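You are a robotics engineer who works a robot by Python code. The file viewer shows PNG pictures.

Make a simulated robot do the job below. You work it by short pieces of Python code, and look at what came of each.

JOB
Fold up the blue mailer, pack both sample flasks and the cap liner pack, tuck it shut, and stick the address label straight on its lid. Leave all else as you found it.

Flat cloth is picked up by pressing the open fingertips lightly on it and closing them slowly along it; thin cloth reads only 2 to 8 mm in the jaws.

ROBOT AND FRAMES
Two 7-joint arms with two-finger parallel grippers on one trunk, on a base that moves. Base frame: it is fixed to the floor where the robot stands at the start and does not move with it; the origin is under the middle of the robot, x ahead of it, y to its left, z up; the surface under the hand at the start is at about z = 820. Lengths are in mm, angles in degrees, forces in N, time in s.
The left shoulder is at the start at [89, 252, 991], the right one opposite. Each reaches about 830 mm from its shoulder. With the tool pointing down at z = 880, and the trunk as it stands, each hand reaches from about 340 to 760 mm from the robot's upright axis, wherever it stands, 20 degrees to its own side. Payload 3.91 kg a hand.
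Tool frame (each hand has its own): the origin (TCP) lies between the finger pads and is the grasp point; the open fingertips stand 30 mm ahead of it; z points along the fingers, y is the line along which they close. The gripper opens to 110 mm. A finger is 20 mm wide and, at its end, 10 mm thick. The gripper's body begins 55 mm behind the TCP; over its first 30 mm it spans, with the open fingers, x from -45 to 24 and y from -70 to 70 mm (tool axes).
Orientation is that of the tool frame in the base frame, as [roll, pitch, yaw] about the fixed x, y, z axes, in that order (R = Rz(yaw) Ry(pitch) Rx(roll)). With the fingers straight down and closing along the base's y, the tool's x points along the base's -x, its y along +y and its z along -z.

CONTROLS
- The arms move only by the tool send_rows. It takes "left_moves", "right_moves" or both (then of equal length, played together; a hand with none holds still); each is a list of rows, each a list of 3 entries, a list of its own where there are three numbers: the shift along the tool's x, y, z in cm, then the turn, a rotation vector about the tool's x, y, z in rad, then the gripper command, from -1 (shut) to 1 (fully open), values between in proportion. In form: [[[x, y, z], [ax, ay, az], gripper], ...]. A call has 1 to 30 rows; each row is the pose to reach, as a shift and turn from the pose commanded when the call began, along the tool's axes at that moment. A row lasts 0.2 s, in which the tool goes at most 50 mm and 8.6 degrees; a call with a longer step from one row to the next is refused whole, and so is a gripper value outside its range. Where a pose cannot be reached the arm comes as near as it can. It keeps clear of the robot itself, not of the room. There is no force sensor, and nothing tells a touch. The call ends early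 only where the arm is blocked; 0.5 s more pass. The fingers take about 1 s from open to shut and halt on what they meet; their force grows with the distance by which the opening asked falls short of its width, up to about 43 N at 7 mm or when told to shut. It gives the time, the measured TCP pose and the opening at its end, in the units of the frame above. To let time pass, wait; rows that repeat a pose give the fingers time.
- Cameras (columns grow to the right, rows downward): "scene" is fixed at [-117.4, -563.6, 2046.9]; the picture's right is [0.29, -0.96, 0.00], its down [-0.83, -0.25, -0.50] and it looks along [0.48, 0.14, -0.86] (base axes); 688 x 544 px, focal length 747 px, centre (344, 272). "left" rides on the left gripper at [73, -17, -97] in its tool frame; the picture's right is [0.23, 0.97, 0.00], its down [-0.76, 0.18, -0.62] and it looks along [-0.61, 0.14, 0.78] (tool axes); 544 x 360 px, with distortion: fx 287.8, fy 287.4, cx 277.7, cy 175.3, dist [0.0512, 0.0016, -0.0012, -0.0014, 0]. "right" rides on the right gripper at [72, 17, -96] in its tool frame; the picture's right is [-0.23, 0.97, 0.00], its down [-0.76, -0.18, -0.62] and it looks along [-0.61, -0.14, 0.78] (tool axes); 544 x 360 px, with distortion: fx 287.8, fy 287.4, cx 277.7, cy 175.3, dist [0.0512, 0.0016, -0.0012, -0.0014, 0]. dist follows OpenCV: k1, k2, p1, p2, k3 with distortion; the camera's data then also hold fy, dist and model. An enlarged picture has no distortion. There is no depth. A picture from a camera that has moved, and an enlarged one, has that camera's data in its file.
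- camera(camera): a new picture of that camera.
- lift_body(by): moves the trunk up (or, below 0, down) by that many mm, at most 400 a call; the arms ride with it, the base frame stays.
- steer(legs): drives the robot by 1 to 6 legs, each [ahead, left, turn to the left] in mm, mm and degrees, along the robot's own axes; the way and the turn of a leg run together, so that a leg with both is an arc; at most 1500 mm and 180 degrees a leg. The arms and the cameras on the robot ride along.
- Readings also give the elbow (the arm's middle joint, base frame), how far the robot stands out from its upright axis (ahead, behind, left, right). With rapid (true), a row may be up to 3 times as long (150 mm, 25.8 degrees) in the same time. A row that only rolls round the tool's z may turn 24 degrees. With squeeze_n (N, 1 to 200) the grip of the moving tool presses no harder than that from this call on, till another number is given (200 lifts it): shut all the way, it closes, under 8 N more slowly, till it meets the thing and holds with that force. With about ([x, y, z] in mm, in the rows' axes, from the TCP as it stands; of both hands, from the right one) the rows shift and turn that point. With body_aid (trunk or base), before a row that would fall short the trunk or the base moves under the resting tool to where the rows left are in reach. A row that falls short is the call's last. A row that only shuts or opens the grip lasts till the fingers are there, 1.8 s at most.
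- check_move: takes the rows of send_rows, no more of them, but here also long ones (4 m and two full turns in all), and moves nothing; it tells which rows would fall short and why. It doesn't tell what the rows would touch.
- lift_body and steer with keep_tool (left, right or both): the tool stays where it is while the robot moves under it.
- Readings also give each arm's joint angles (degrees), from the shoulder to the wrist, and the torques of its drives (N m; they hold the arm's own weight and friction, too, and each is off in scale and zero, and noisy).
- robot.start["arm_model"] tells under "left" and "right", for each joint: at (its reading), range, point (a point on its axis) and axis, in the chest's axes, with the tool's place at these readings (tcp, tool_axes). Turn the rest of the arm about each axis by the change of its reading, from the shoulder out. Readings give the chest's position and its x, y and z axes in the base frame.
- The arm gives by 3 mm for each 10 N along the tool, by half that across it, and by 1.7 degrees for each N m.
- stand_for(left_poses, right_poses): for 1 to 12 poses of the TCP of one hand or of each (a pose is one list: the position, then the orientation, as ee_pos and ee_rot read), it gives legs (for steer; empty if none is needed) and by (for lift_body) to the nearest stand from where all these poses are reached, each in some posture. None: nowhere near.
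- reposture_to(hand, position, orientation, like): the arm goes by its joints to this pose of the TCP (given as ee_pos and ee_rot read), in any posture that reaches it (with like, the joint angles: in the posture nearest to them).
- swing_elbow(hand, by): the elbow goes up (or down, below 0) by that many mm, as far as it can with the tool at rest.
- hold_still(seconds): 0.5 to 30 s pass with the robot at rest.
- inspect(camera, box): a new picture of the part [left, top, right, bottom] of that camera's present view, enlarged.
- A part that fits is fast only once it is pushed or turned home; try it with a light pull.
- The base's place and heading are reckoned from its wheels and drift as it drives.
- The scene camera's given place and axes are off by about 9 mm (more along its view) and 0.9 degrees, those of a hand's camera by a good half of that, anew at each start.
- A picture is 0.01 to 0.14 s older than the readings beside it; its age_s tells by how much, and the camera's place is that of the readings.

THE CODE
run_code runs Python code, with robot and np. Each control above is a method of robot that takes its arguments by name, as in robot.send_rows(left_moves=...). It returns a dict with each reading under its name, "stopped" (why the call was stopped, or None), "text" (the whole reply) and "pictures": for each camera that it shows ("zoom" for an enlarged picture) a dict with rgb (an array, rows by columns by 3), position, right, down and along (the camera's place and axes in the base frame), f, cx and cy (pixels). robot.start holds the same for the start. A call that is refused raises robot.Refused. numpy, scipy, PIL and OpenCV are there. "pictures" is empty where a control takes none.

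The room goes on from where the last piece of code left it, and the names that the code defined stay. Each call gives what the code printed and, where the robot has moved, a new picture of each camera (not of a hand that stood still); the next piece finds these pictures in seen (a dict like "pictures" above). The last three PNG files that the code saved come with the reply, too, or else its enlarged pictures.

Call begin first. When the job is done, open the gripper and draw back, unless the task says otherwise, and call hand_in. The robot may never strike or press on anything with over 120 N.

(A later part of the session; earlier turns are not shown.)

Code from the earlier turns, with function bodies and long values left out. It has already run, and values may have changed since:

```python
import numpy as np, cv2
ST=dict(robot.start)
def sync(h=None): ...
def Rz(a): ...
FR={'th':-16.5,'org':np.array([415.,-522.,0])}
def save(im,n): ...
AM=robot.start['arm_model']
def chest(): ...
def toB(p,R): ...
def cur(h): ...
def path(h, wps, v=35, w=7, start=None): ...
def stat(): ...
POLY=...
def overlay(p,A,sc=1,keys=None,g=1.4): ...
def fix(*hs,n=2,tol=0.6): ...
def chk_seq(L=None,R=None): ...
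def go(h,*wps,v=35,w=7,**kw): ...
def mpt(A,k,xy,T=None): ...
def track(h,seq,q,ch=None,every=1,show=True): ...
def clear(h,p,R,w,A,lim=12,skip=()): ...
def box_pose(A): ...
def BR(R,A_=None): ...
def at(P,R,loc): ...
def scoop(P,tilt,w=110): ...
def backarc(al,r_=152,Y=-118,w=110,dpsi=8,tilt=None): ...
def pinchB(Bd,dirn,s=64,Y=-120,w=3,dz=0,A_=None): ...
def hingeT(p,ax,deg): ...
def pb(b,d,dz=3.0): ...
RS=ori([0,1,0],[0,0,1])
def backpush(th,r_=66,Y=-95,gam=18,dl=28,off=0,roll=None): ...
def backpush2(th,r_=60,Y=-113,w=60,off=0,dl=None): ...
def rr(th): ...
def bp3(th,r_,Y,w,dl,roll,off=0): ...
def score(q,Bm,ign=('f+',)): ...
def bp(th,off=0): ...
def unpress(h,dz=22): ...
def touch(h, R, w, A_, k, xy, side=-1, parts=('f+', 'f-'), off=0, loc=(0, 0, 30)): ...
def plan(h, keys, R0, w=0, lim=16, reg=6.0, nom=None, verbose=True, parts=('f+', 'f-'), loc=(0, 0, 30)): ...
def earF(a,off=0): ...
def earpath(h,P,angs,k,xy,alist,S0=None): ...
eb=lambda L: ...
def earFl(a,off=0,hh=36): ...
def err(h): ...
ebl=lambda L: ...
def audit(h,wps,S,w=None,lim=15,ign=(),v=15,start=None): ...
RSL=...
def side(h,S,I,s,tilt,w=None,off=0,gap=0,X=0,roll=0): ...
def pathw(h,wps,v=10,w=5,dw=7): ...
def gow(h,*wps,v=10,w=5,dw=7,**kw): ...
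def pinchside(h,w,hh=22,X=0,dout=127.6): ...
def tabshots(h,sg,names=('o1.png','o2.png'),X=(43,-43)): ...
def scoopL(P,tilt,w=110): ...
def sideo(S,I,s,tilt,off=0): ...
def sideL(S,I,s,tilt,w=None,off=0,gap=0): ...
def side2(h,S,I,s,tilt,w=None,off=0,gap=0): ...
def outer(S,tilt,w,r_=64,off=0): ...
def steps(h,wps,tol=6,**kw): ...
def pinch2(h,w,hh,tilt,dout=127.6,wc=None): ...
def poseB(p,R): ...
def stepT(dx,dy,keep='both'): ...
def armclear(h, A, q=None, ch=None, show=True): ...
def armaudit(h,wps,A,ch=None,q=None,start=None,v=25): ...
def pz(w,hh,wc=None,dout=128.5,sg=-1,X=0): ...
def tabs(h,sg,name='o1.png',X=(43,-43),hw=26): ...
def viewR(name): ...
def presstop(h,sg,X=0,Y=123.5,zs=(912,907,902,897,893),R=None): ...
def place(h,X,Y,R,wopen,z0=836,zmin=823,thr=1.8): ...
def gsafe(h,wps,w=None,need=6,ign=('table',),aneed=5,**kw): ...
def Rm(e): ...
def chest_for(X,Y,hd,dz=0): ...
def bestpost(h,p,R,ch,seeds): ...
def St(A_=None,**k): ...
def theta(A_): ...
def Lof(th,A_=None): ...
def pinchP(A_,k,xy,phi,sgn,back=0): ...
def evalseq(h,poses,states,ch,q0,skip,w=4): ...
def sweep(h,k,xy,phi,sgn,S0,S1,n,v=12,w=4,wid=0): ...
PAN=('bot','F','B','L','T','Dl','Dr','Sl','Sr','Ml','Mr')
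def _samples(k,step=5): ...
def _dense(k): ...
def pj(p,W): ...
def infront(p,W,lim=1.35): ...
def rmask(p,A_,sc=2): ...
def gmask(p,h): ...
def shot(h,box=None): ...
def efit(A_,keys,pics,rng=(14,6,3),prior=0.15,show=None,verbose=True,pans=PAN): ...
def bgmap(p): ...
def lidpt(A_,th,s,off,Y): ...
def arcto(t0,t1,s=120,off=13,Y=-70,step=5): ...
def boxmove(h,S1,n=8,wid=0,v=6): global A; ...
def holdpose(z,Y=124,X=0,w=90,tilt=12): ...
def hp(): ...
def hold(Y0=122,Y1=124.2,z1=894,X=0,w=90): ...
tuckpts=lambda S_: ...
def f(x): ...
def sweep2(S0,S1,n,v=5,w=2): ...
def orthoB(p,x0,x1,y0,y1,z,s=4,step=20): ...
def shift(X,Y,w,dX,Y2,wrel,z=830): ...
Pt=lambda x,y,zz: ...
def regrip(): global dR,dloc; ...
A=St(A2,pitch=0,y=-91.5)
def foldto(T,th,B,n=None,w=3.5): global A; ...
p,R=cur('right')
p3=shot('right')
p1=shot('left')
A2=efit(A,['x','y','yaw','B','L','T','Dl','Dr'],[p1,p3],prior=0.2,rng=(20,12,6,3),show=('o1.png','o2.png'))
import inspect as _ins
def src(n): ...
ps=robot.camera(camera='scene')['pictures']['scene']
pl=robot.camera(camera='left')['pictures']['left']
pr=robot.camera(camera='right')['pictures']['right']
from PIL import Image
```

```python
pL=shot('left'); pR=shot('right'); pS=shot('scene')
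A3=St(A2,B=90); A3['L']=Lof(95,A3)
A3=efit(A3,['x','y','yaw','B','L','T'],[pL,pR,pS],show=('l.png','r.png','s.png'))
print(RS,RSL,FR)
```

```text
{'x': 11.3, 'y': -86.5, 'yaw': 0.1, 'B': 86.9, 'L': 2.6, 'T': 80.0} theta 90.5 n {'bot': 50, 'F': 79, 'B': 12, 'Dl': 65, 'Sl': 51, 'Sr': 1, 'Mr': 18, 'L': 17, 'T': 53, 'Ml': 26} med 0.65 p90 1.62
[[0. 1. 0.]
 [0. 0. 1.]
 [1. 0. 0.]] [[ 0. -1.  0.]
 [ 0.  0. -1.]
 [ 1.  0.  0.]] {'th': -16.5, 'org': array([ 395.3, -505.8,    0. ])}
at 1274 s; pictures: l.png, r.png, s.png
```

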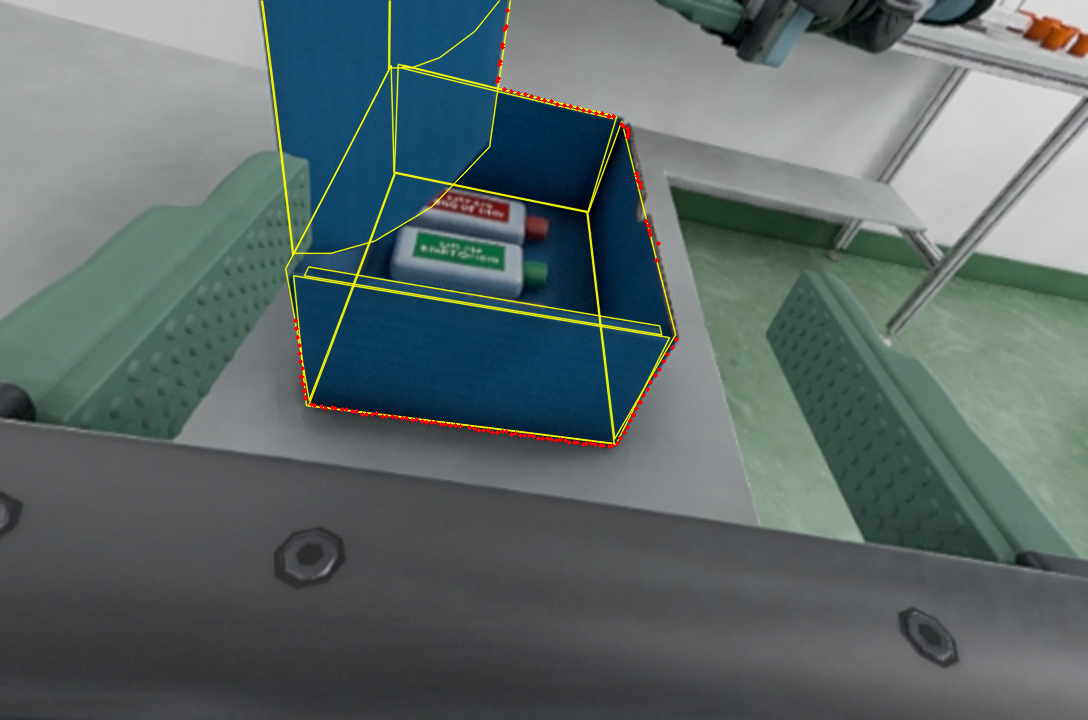

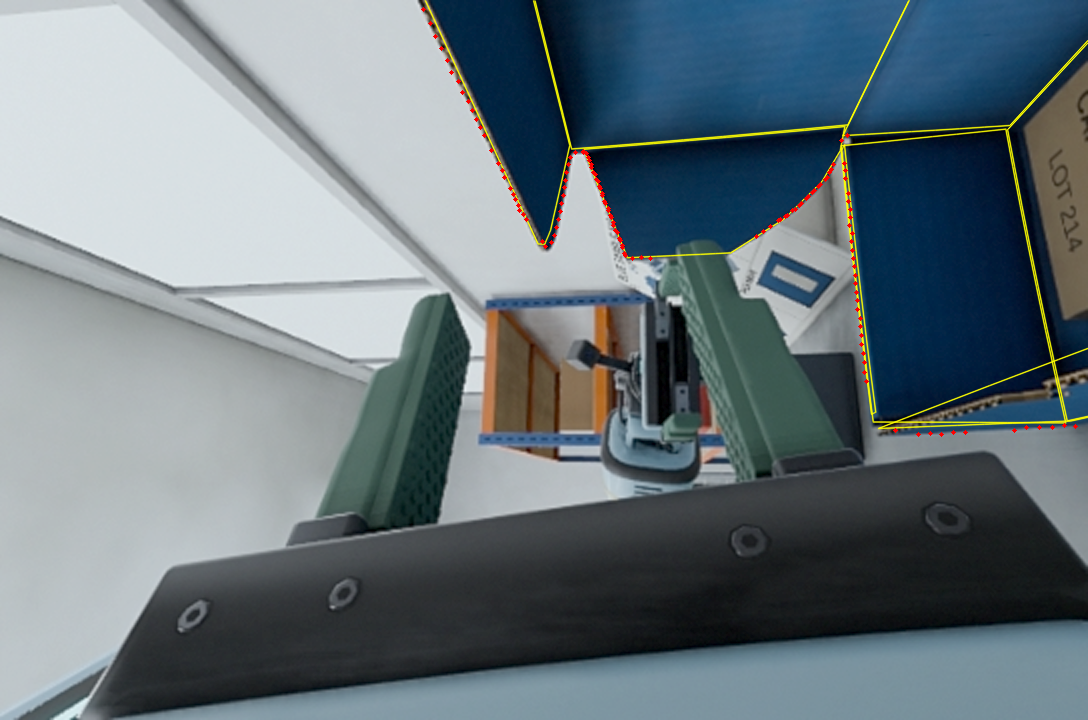

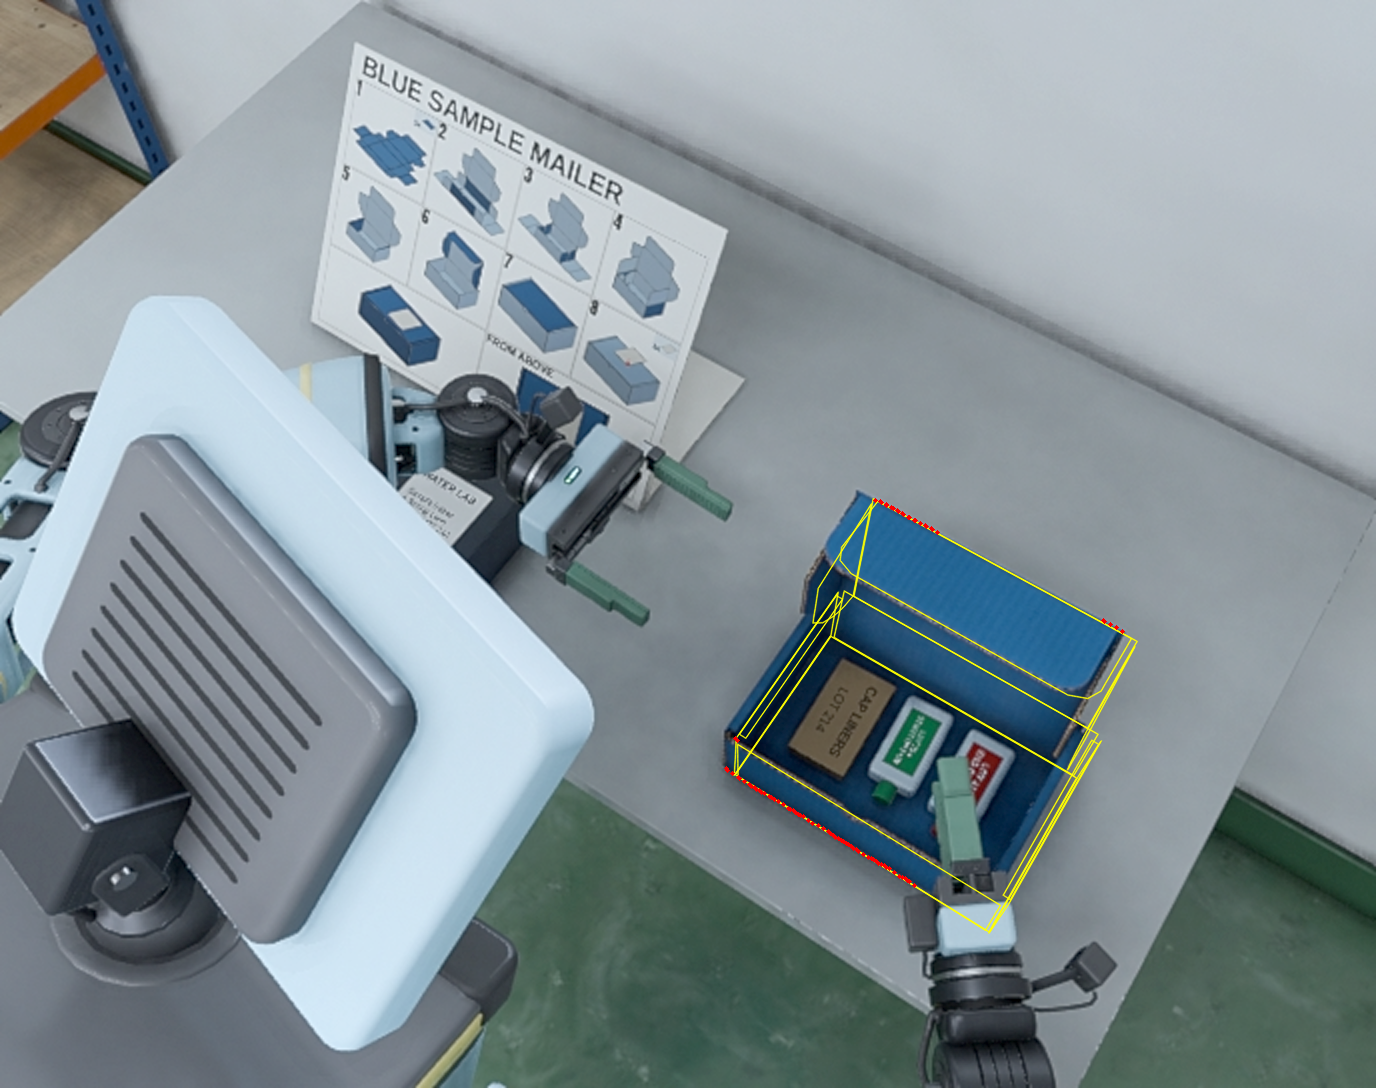

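```python
A3=efit(A3,['x','y','yaw','B','L','T','F'],[pL,pR],prior=0.3)
A3l=efit(A3,['x','y','yaw'],[pL],prior=0.1)
A3r=efit(A3,['x','y','L','T'],[pR],prior=0.3)
A.update(A3)
def Rw(a):
    a=np.radians(a); z=np.array([np.sin(a),0,-np.cos(a)]); y=-np.array([np.cos(a),0,np.sin(a)]); return BR(np.c_[np.cross(y,z),y,z])
def pullpose(th,a,u=32,w=110,Y=0,gap=0,A_=None):
    A_=A_ or A; S_=St(A_,L=Lof(th,A_)); R=Rw(a)
    if th>90-a: P=mpt(S_,'L',(326.5,Y,-1.5))[0]; loc=(0,-w/2+gap,30-u)
    else: P=mpt(S_,'L',(326.5-u,Y,-1.5))[0]; loc=(0,-w/2+gap,30)
    return (at(P,R,loc),R,w)
def wedgepose(th,tau,u=32,d=44,Y=0,extra=0,A_=None):
    A_=A_ or A; S_=St(A_,L=Lof(th,A_),T=tau); P1=mpt(S_,'L',(326.5-u,Y,-1.5))[0]; P2=mpt(S_,'T',(325+d,Y,-1.5))[0]
    c=(P1-P2)@Rz(A_['yaw']); a=np.degrees(np.arctan2(c[2],c[0])); w=np.linalg.norm(c)+extra; R=Rw(a)
    return (at(P1,R,(0,-w/2,30)),R,w),a,S_
ch=chest(); print(AM['right']['range'])
for a0 in (10,20,30):
    ps_=[pullpose(th,a) for th,a in zip(np.linspace(93,33,13),np.linspace(a0,34,13))]
    sts=[St(A,L=Lof(th)) for th in np.linspace(93,33,13)]
    print(a0,evalseq('right',[p[:2] for p in ps_],sts,ch,ST['right_joint angles'],(),w=110))
for th,tau in ((36,80),(36,95),(36,107),(30,107),(24,107),(21,107)):
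    wp,a,S_=wedgepose(th,tau); print(th,tau,'a %.1f w %.1f'%(a,wp[2]),wp[0].round(), clear('right',wp[0],wp[1],wp[2],S_,15), ((mpt(S_,'T',(401,0,-1.5))[0]-box_pose(A)[0])@box_pose(A)[1]).round(1))
```

```text
{'x': 9.4, 'y': -86.5, 'yaw': -0.5, 'B': 86.6, 'L': 2.8, 'T': 80.6, 'F': 87.8} theta 90.7 n {'bot': 30, 'F': 46, 'B': 10, 'Dl': 65, 'Sl': 52, 'Sr': 1, 'Mr': 19, 'L': 2, 'T': 38, 'Ml': 27} med 0.57 p90 1.67
{'x': 9.6, 'y': -86.3, 'yaw': -0.6} theta 90.7 n {'bot': 32, 'F': 32, 'B': 10, 'Dl': 9, 'Sl': 50, 'Sr': 1, 'Mr': 19} med 0.44 p90 1.43
{'x': 7.7, 'y': -91.3, 'L': 3.2, 'T': 81.3} theta 90.2 n {'F': 11, 'L': 2, 'T': 35, 'Dl': 57, 'Sl': 1, 'Ml': 27} med 0.47 p90 1.13
[[-66.0, 170.0], [-23.0, 147.0], [-147.0, 147.0], [2.0, 144.0], [-164.0, 164.0], [-115.0, 115.0], [-172.0, 172.0]]
10 ('e0 m10', array([ 135.,   35., -111.,   80.,  -78.,   78.,  131.]), array([ 101.,   59.,  -83.,  130., -129.,   80.,  162.]), {'f-:L': 0, 'f-:T': 0, 'body:T': 23, 'f+:T': 21})
20 ('e0 m11', array([ 134.,   39., -111.,   89.,  -89.,   70.,  139.]), array([  98.,   59.,  -79.,  130., -130.,   81.,  161.]), {'f-:L': 0, 'f-:T': 0, 'body:T': 11, 'f+:T': 21})
30 ('e0 m13', array([ 130.,   44., -107.,   97., -104.,   65.,  147.]), array([  94.,   59.,  -74.,  130., -131.,   83.,  159.]), {'f-:L': 0, 'f-:T': 0, 'body:T': 1, 'f+:T': 21})
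36 80 a 12.3 w 60.3 [ -43.  -86. 1006.] {'f+:T': 0, 'f-:L': 0} [-98.9  -0.  948.4]
36 95 a 22.1 w 54.2 [ -44.  -86. 1001.] {'f+:T': 0, 'f-:L': 0} [-83.7  -0.  935.7]
36 107 a 30.4 w 48.8 [-44. -86. 997.] {'f+:T': 0, 'f-:L': 0, 'f-:T': 13} [-69.5  -0.  928.6]
30 107 a 36.4 w 48.8 [-53. -86. 982.] {'f+:T': 0, 'f-:L': 0, 'f-:T': 13} [-71.   -0.  912.1]
24 107 a 42.4 w 48.8 [-60. -86. 966.] {'f+:T': 0, 'f-:L': 0, 'f-:T': 13} [-70.8  -0.  895.6]
21 107 a 45.4 w 48.8 [-63. -86. 958.] {'f+:F': 11, 'f+:T': 0, 'f-:L': 0, 'f-:T': 13} [-70.1  -0.  887.4]
at 1274 s; pictures: none, as the robot has not moved
```

```python
def Rw(a):
    a=np.radians(a); z=np.array([np.sin(a),0,-np.cos(a)]); y=np.array([np.cos(a),0,np.sin(a)]); return BR(np.c_[np.cross(y,z),y,z])
def pullpose(th,a,u=32,w=110,Y=0,gap=0,A_=None):
    A_=A_ or A; S_=St(A_,L=Lof(th,A_)); R=Rw(a)
    if th>90-a: P=mpt(S_,'L',(326.5,Y,-1.5))[0]; loc=(0,w/2-gap,30-u)
    else: P=mpt(S_,'L',(326.5-u,Y,-1.5))[0]; loc=(0,w/2-gap,30)
    return (at(P,R,loc),R,w)
def wedgepose(th,tau,u=32,d=44,Y=0,extra=0,A_=None):
    A_=A_ or A; S_=St(A_,L=Lof(th,A_),T=tau); P1=mpt(S_,'L',(326.5-u,Y,-1.5))[0]; P2=mpt(S_,'T',(325+d,Y,-1.5))[0]
    c=(P1-P2)@Rz(A_['yaw']); a=np.degrees(np.arctan2(c[2],c[0])); w=np.linalg.norm(c)+extra; R=Rw(a)
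    return (at(P1,R,(0,w/2,30)),R,w),a,S_
q0=np.array([135.,35,-111,80,-78,78,-49])
for Y in (0,-30):
    ps_=[pullpose(th,a,Y=Y) for th,a in zip(np.linspace(93,36,13),np.linspace(12,14,13))]
    sts=[St(A,L=Lof(th)) for th in np.linspace(93,36,13)]
    for th,tau in ((36,80),(36,95),(36,107),(30,107),(24,107),(21,107)):
        wp,a,S_=wedgepose(th,tau,Y=Y); ps_.append(wp); sts.append(S_)
    print(Y,evalseq('right',[p[:2] for p in ps_],sts,ch,q0,(),w=110))
wps=[holdpose(960,Y=170,w=90),holdpose(925,Y=126,w=90)]
gsafe('left',wps,w=90,v=15); fix('left'); print(hp())
p=shot('left'); A4=efit(A,['x','y','yaw'],[p],prior=0.1,show=('l.png',))
```

```text
0 ('e0 m12', array([ 133.,   37., -108.,   82.,  -82.,   77.,  -47.]), array([ 108.,   60.,  -99.,  132., -147.,   72.,   -6.]), {'f+:L': 0, 'f+:T': 0, 'body:T': 21, 'f-:T': 13, 'f-:F': 3})
-30 ('e0 m12', array([ 133.,   40., -108.,   81.,  -82.,   78.,  -51.]), array([ 106.,   66.,  -97.,  132., -146.,   68.,  -11.]), {'f+:L': 0, 'f+:T': 0, 'body:T': 21, 'f-:T': 13, 'f-:F': 3})
{'f-:Dl': 6, 'f+:EFl': 22, 'f+:Sl': 18, 'f+:Ml': 17, 'f+:Il': 19, 'f-:EBl': 21, 'f-:Sl': 18, 'f-:Ml': 17, 'f-:Il': 19} ({'fore:disp': 41}, 'e0', 'm39', array([ 92.,  16., -88.,  68., -23.,  36., -92.]), array([-188.,  478., 1048.]))
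[  2.2 125.  924.6]
{'x': 7.4, 'y': -86.3, 'yaw': -2.4} theta 90.7 n {'F': 22, 'L': 1, 'Sl': 7, 'Mr': 8} med 0.35 p90 1.29
at 1279 s; pictures: scene, left, l.png
```

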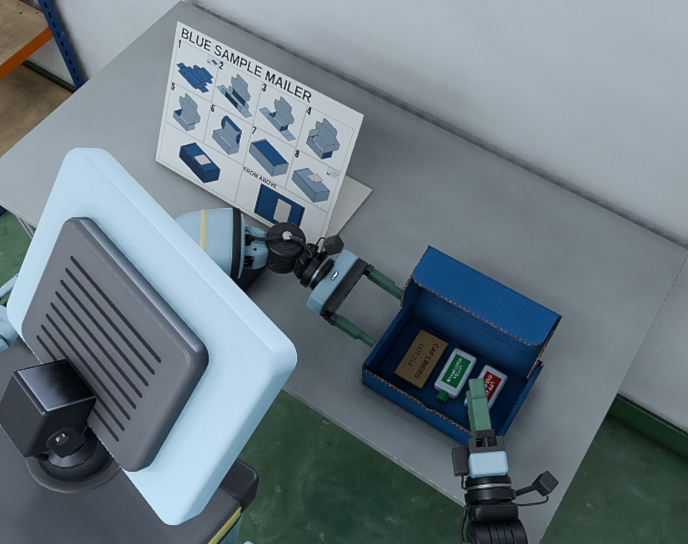

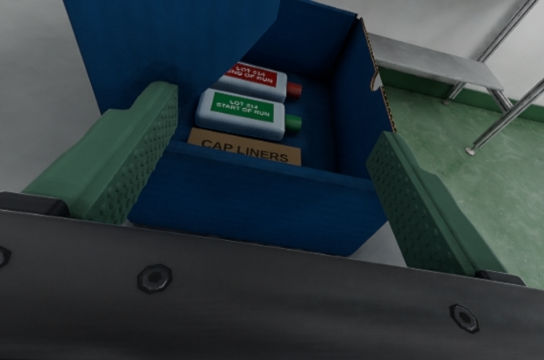

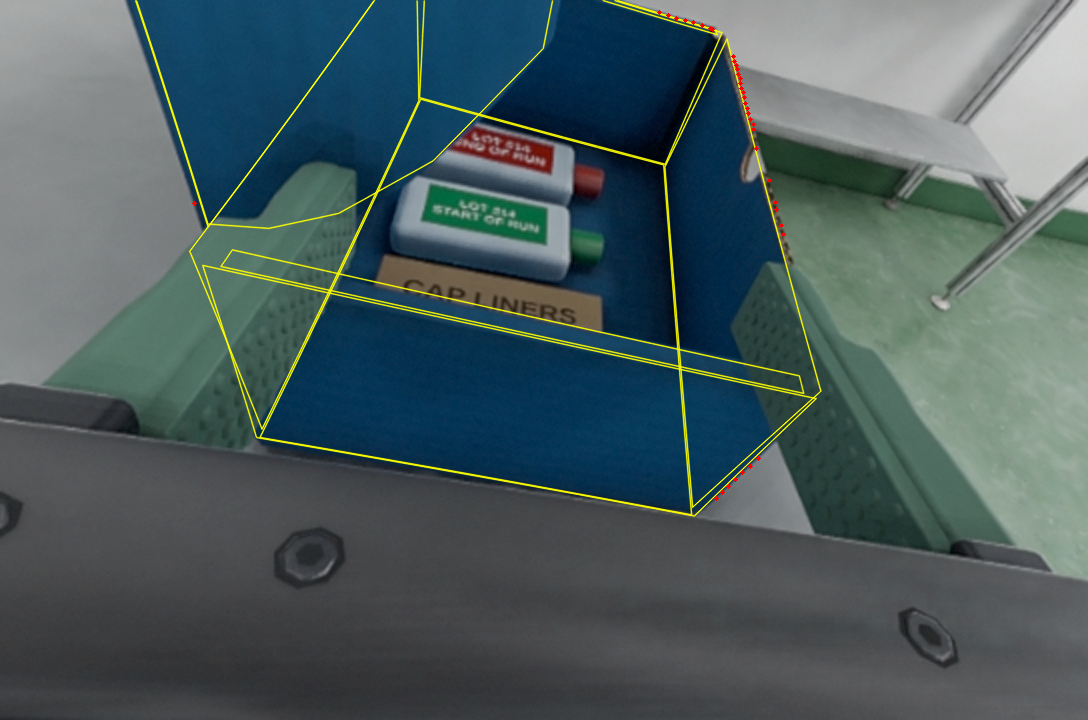

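```python
hold()
p=shot('left'); save(overlay(p,A,2,keys=PAN),'l.png')
```

```text
[  0.8 123.1 910.3]
904 [  1.  121.5 905.8] [ 1.  -0.5  1.8]
899 [  2.9 122.6 905.1] [ 2.9 -0.3  5.7]
894 [  0.6 123.3 905.6] [ 0.6 -0.5 10.9]
at 1284 s; pictures: scene, left, l.png
```

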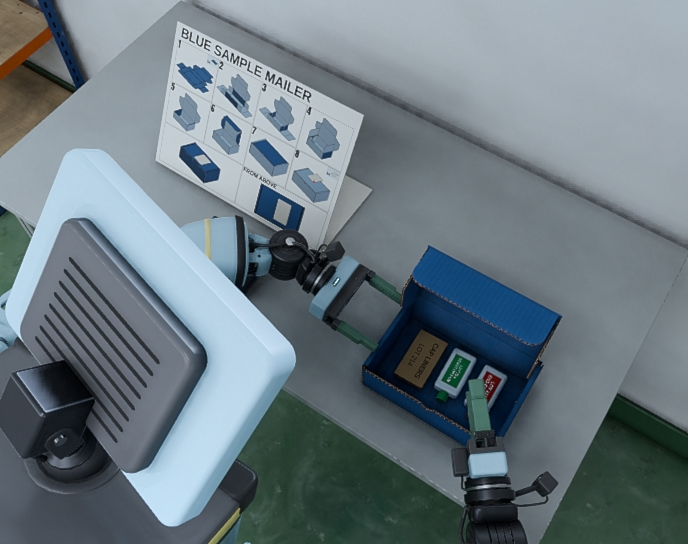

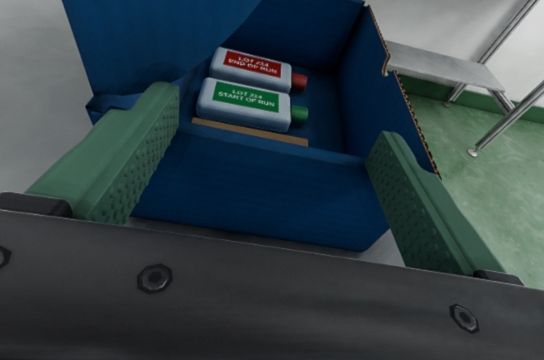

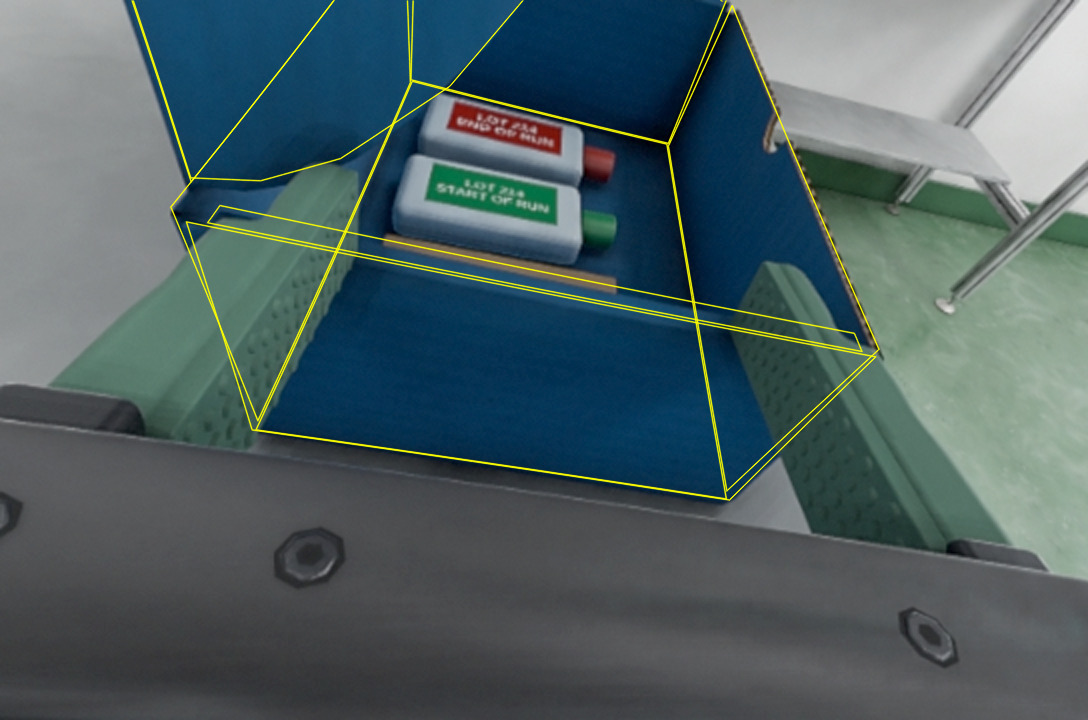

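```python
p0,R0_=cur('right'); print(p0,R0_.round(2))
Rcr=lambda a: Rw(a)@Rz(180)
YW=-10
pp=pullpose(92,12,u=-35,Y=YW,gap=14)
w1=(p0+[-10,0,70],R0_,110)
w2=(np.array([-50,-120,1150.]),Rcr(45),110)
w3=(np.array([-10,-105,1150.]),Rw(25)@Rz(90),110)
w3b=(np.array([-10,-105,1150.]),Rw(25)@Rz(-90),110)
w4=(pp[0]+[0,0,10],pp[1],110)
print(pp[0])
for ww in (w3,w3b):
    wps=[w1,w2,ww,w4]
    print(audit('right',wps,A,w=110,lim=40), armaudit('right',wps,A))
```

```text
[ -86.7 -159.9 1035.2] [[ 0.6  0.2  0.8]
 [-0.8 -0.   0.6]
 [ 0.1 -1.   0.1]]
[  50.   -96.8 1122.1]
{'f+:T': 39, 'f-:T': 22} ({}, 'e204', 'm0', array([ 128.,   37.,  -86.,   77.,   90.,  -95., -172.]), array([-235., -266., 1237.]))
{'f+:T': 39, 'f-:T': 22} ({}, 'e0', 'm6', array([133.,  37., -95.,  77.,  96., -90., 129.]), array([-241., -265., 1259.]))
at 1284 s; pictures: none, as the robot has not moved
```

```python
SG=-1
def Rw(a):
    a=np.radians(a); z=np.array([np.sin(a),0,-np.cos(a)]); y=SG*np.array([np.cos(a),0,np.sin(a)]); return BR(np.c_[np.cross(y,z),y,z])
def pullpose(th,a,u=32,w=110,Y=0,gap=0,A_=None):
    A_=A_ or A; S_=St(A_,L=Lof(th,A_)); R=Rw(a)
    if th>90-a: P=mpt(S_,'L',(326.5,Y,-1.5))[0]; loc=(0,SG*(w/2-gap),30-u)
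    else: P=mpt(S_,'L',(326.5-u,Y,-1.5))[0]; loc=(0,SG*(w/2-gap),30)
    return (at(P,R,loc),R,w)
def wedgepose(th,tau,u=32,d=44,Y=0,extra=0,A_=None):
    A_=A_ or A; S_=St(A_,L=Lof(th,A_),T=tau); P1=mpt(S_,'L',(326.5-u,Y,-1.5))[0]; P2=mpt(S_,'T',(325+d,Y,-1.5))[0]
    c=(P1-P2)@Rz(A_['yaw']); a=np.degrees(np.arctan2(c[2],c[0])); w=np.linalg.norm(c)+extra; R=Rw(a)
    return (at(P1,R,(0,SG*w/2,30)),R,w),a,S_
YW=10
pp=pullpose(92,12,u=-35,Y=YW,gap=14)
w1=(p0+[-10,0,70],R0_,110); w2=(np.array([-50,-110,1150.]),Rw(45),110); w4=(pp[0]+[0,0,10],pp[1],110)
wps=[w1,w2,w4]
print(audit('right',wps,A,w=110,lim=40)); o=armaudit('right',wps,A); print(o)
ps_=[w4]+[pullpose(th,a,Y=YW) for th,a in zip(np.linspace(93,36,13),np.linspace(12,14,13))]
sts=[A]+[St(A,L=Lof(th)) for th in np.linspace(93,36,13)]
for th,tau in ((36,80),(36,95),(36,107),(30,107),(24,107),(21,107)):
    wp,a,S_=wedgepose(th,tau,Y=YW); ps_.append(wp); sts.append(S_)
track('right',[toB(*p[:2]) for p in ps_],o[3],ch,every=3)
print(chk_seq(None,path('right',wps,35,7)[::2][:30]))
```

```text
{'f+:T': 22}
({}, 'e0', 'm5', array([125.,  35., -82.,  77.,  88., -97., -48.]), array([-226., -254., 1229.]))
0 e0 m19 [128.  35. -86.  77.  90. -96. -48.] elbow [-227. -256. 1237.]
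3 e0 m29 [123.  41. -92.  90.  88. -86. -41.] elbow [-240. -285. 1210.]
6 e0 m30 [124.  45. -94. 100.  88. -85. -36.] elbow [-257. -305. 1211.]
9 e0 m31 [124.  48. -95. 108.  86. -84. -31.] elbow [-270. -320. 1206.]
12 e0 m30 [122.  51. -96. 114.  83. -82. -27.] elbow [-280. -331. 1196.]
15 e0 m28 [120.  52. -96. 116.  73. -78. -24.] elbow [-283. -334. 1188.]
18 e0 m13 [110.  58. -98. 131.  39. -73.  -8.] elbow [-309. -355. 1149.]
19 e0 m12 [107.  58. -98. 132.  33. -73.  -6.] elbow [-312. -357. 1138.]
every row is in reach
at 1284 s; pictures: scene
```

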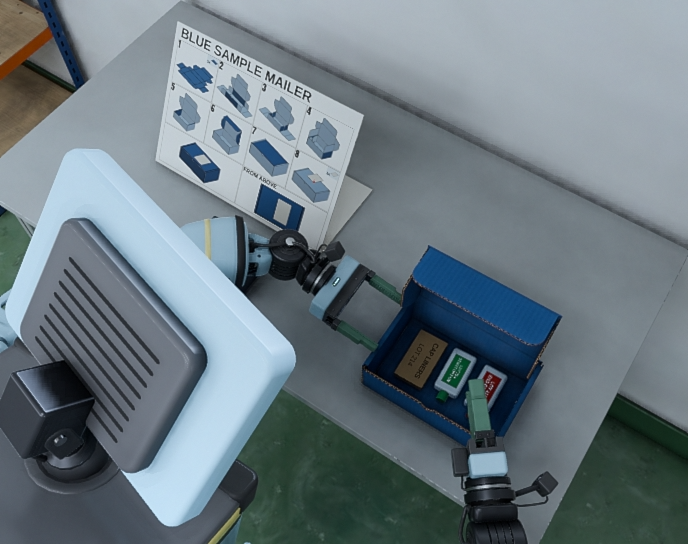

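```python
go('right',w1,w2,v=25,w=6); stat(); print(hp())
go('right',w4,v=20,w=5); stat(); print(hp())
p=shot('right'); save(overlay(p,A,2,keys=PAN),'r.png')
```

```text
left tcp [ 12.3  64.2 919.5] tip [ 12.1  34.7 913.9] err [ 1.5 -0.8  9.5] aerr [-1.2  0.7  0.4] w 89.9 q [ 88.9  14.3 -86.2  63.1 -21.6  37.9 -96.3]
right tcp [ -48.8 -109.7 1149.7] tip [ -27.5 -109.9 1128.6] err [ 1.2  0.3 -0.3] aerr [-0.  -0.3  0. ] w 110.1 q [107.8  59.3 -60.5 126.5  61.5 -90.7 -30.1]
[  1.5 123.1 904.1]
left tcp [ 12.3  64.2 919.5] tip [ 12.1  34.7 913.9] err [ 1.5 -0.8  9.5] aerr [-1.2  0.7  0.4] w 89.9 q [ 88.9  14.3 -86.2  63.1 -21.6  37.9 -96.3]
right tcp [  47.4  -77.9 1132.4] tip [  53.6  -77.8 1103.1] err [-2.8 -1.   0.3] aerr [ 0.2 -0.   0.3] w 110.1 q [ 115.1   32.8  -65.6   77.7   77.4 -105.9  -49.6]
[  1.5 123.1 904.1]
at 1290 s; pictures: scene, right, left, r.png
```

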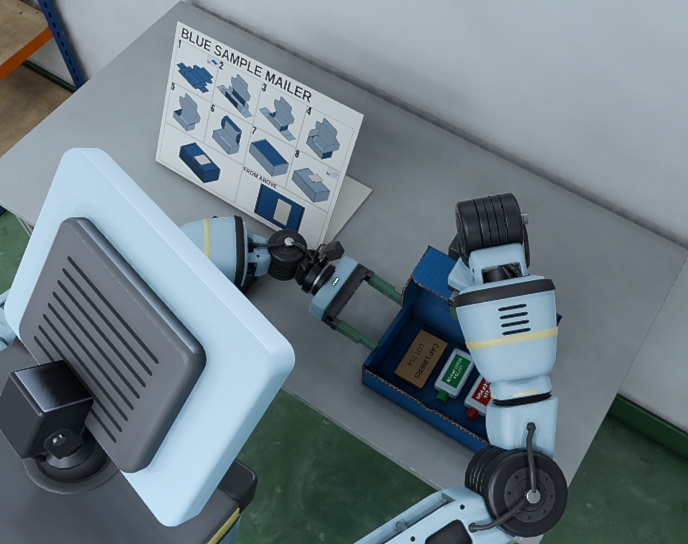

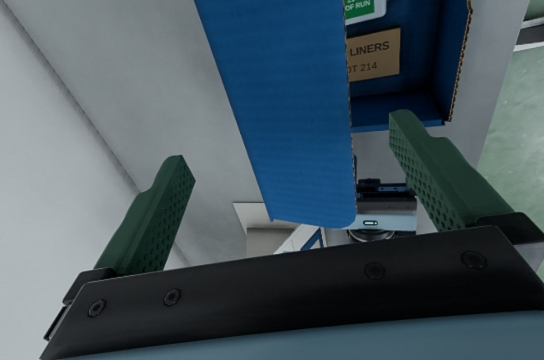

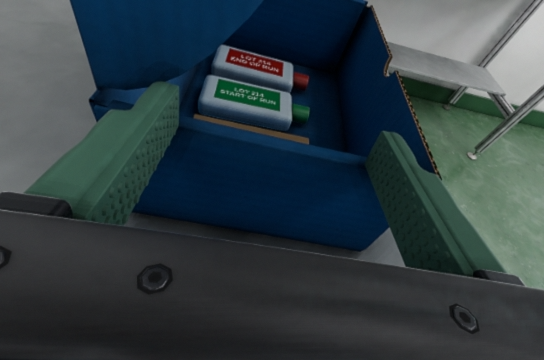

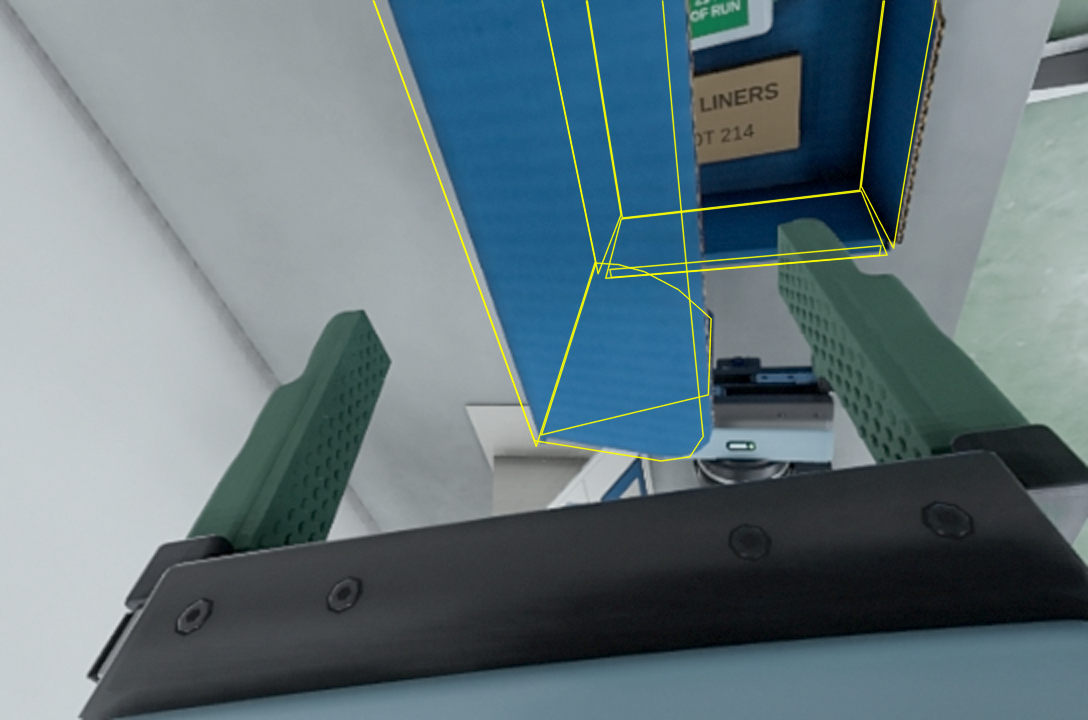

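```python
A5=efit(A,['x','L','T'],[p],prior=0.3)
gsafe('right',[pullpose(91,12,u=0,Y=YW,gap=12),pullpose(91,12,u=32,Y=YW,gap=12)],w=110,v=10)
go('right',*[pullpose(th,12,Y=YW) for th in np.arange(92,61,-5)],v=8); A['L']=Lof(62)
stat(); print(hp())
p=shot('right'); save(overlay(p,A,2,keys=PAN),'r.png'); pl=shot('left'); save(overlay(pl,A,2,keys=PAN),'l.png')
```

```text
{'x': 10.6, 'L': 5.0, 'T': 84.4} theta 88.5 n {'L': 30, 'T': 7, 'Dl': 5, 'Sl': 5, 'Ml': 5} med 0.29 p90 2.44
{'f+:T': 19, 'f-:L': 13, 'f-:T': 13, 'body:T': 23} ({}, 'e0', 'm15', array([119.,  36., -85.,  80.,  84., -89., -47.]), array([-224., -261., 1197.]))
left tcp [ 12.3  64.2 919.4] tip [ 12.1  34.7 913.8] err [ 1.5 -0.8  9.4] aerr [-1.3  0.7  0.4] w 89.9 q [ 89.1  14.4 -86.3  63.3 -21.6  37.8 -96.1]
right tcp [ -19.4  -77.3 1040.5] tip [ -13.1  -77.3 1011.2] err [ 3.5 -1.1  1.6] aerr [-0.  -0.2  0.3] w 110.1 q [104.6  44.2 -68.  102.2  76.7 -99.6 -36.7]
[  1.5 123.1 904. ]
at 1296 s; pictures: scene, right, r.png, l.png
```

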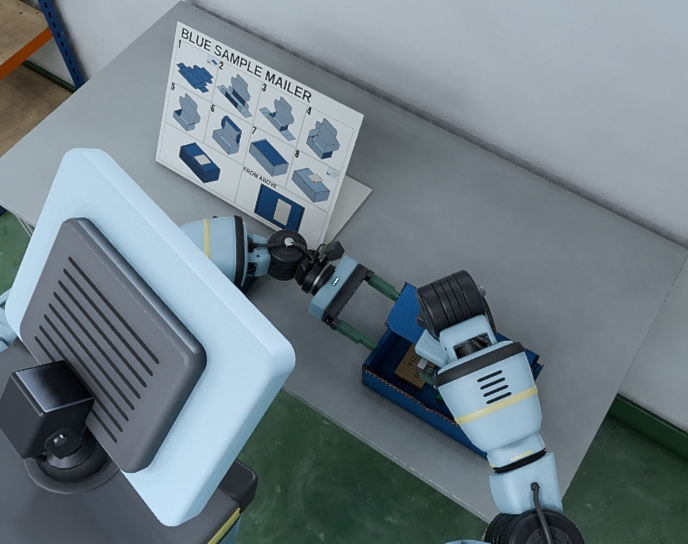

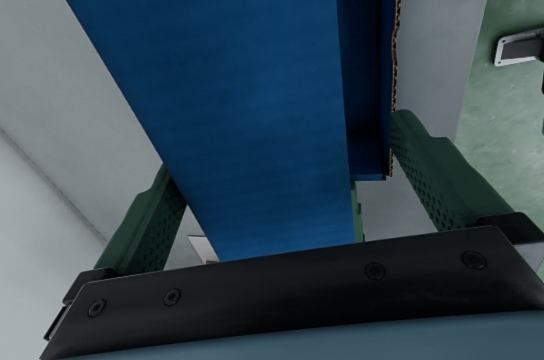

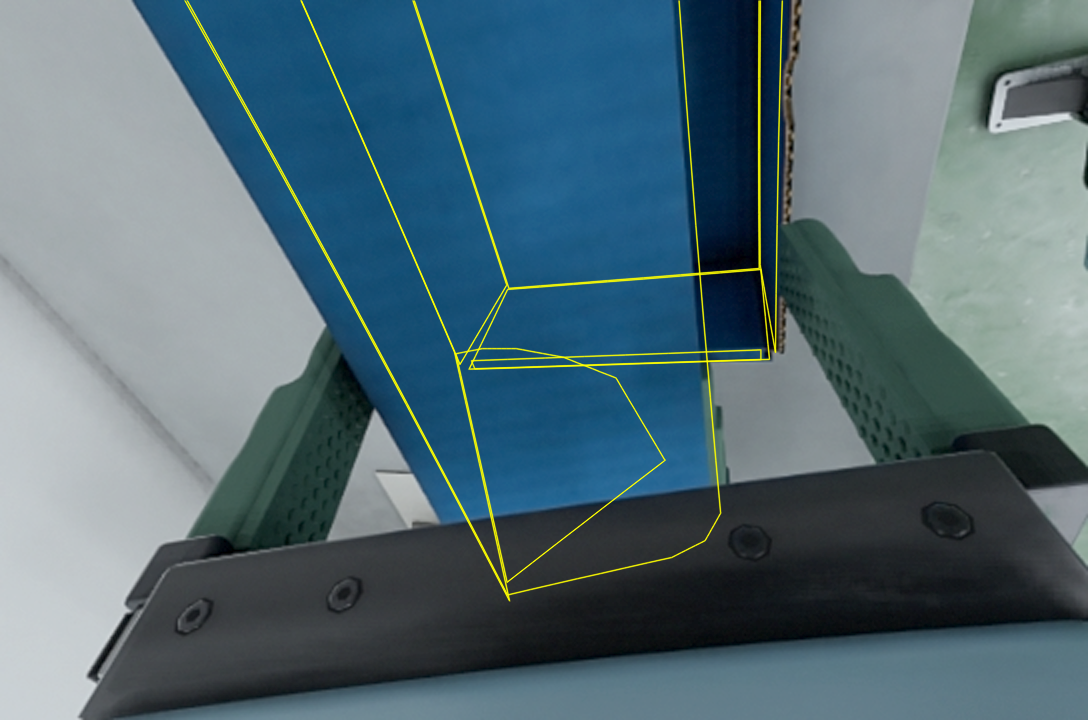

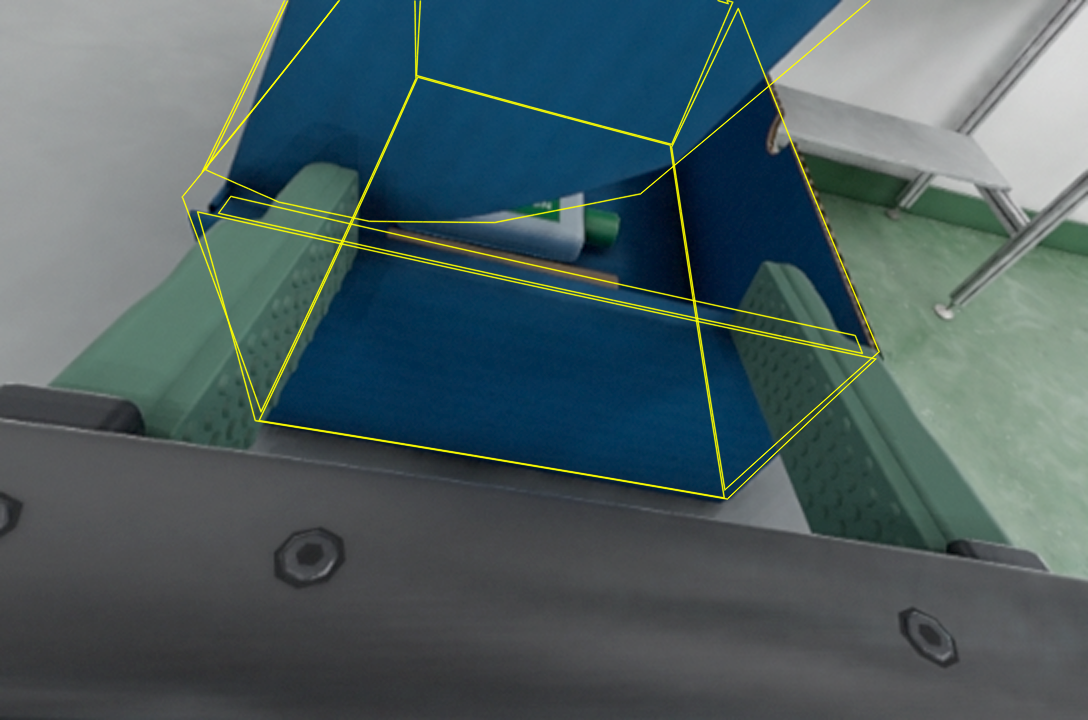

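```python
A5=St(A,B=92); A5['L']=Lof(67,A5)
A5=efit(A5,['B','L','T'],[p,pl],rng=(25,12,5,3),prior=0.1,show=('r.png','l.png'))
```

```text
{'B': 91.4, 'L': 21.0, 'T': 80.6} theta 67.6 n {'Sl': 21, 'Ml': 3, 'F': 10, 'B': 2, 'L': 1, 'Dl': 3} med 0.38 p90 1.15
at 1296 s; pictures: r.png, l.png
```

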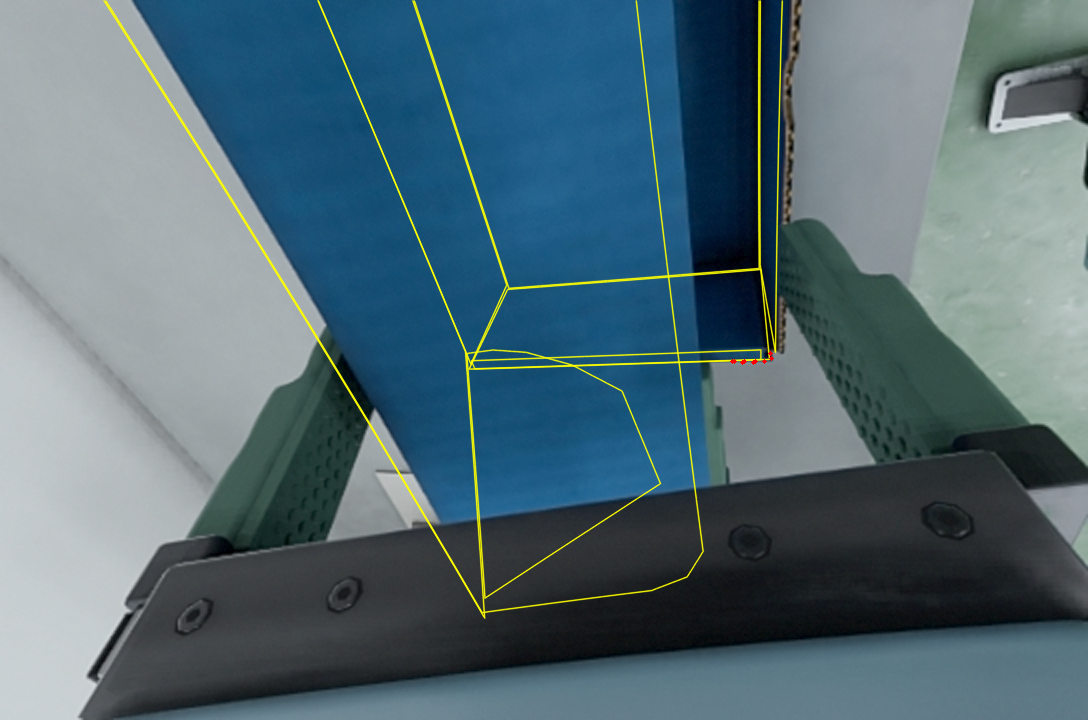

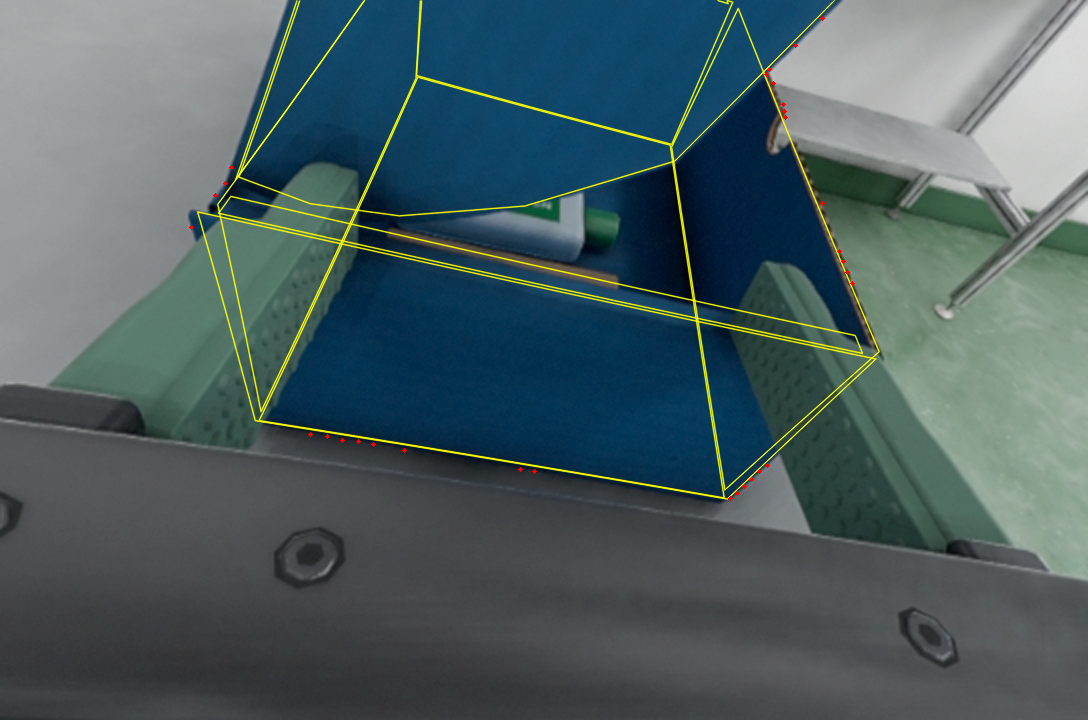

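```python
go('right',*[pullpose(th,12,Y=YW) for th in np.arange(58,37,-4)],v=7); A['L']=Lof(38)
stat(); print(hp())
A5=St(A,B=90); A5['L']=Lof(41,A5)
p=shot('right'); save(overlay(p,A5,2,keys=PAN),'r.png'); pl=shot('left'); save(overlay(pl,A5,2,keys=PAN),'l.png')
```

```text
left tcp [ 12.2  64.3 919.4] tip [ 12.1  34.8 913.8] err [ 1.5 -0.7  9.4] aerr [-1.3  0.7  0.4] w 89.9 q [ 89.1  14.4 -86.3  63.3 -21.6  37.8 -96.1]
right tcp [ -64.1  -76.6 1005.7] tip [-57.7 -76.5 976.4] err [ 0.6 -0.8  0.7] aerr [ 0.1 -0.2  0.3] w 110.1 q [ 99.7  48.9 -68.3 113.1  75.1 -97.6 -30.9]
[  1.5 123.2 904. ]
at 1298 s; pictures: scene, right, r.png, l.png
```

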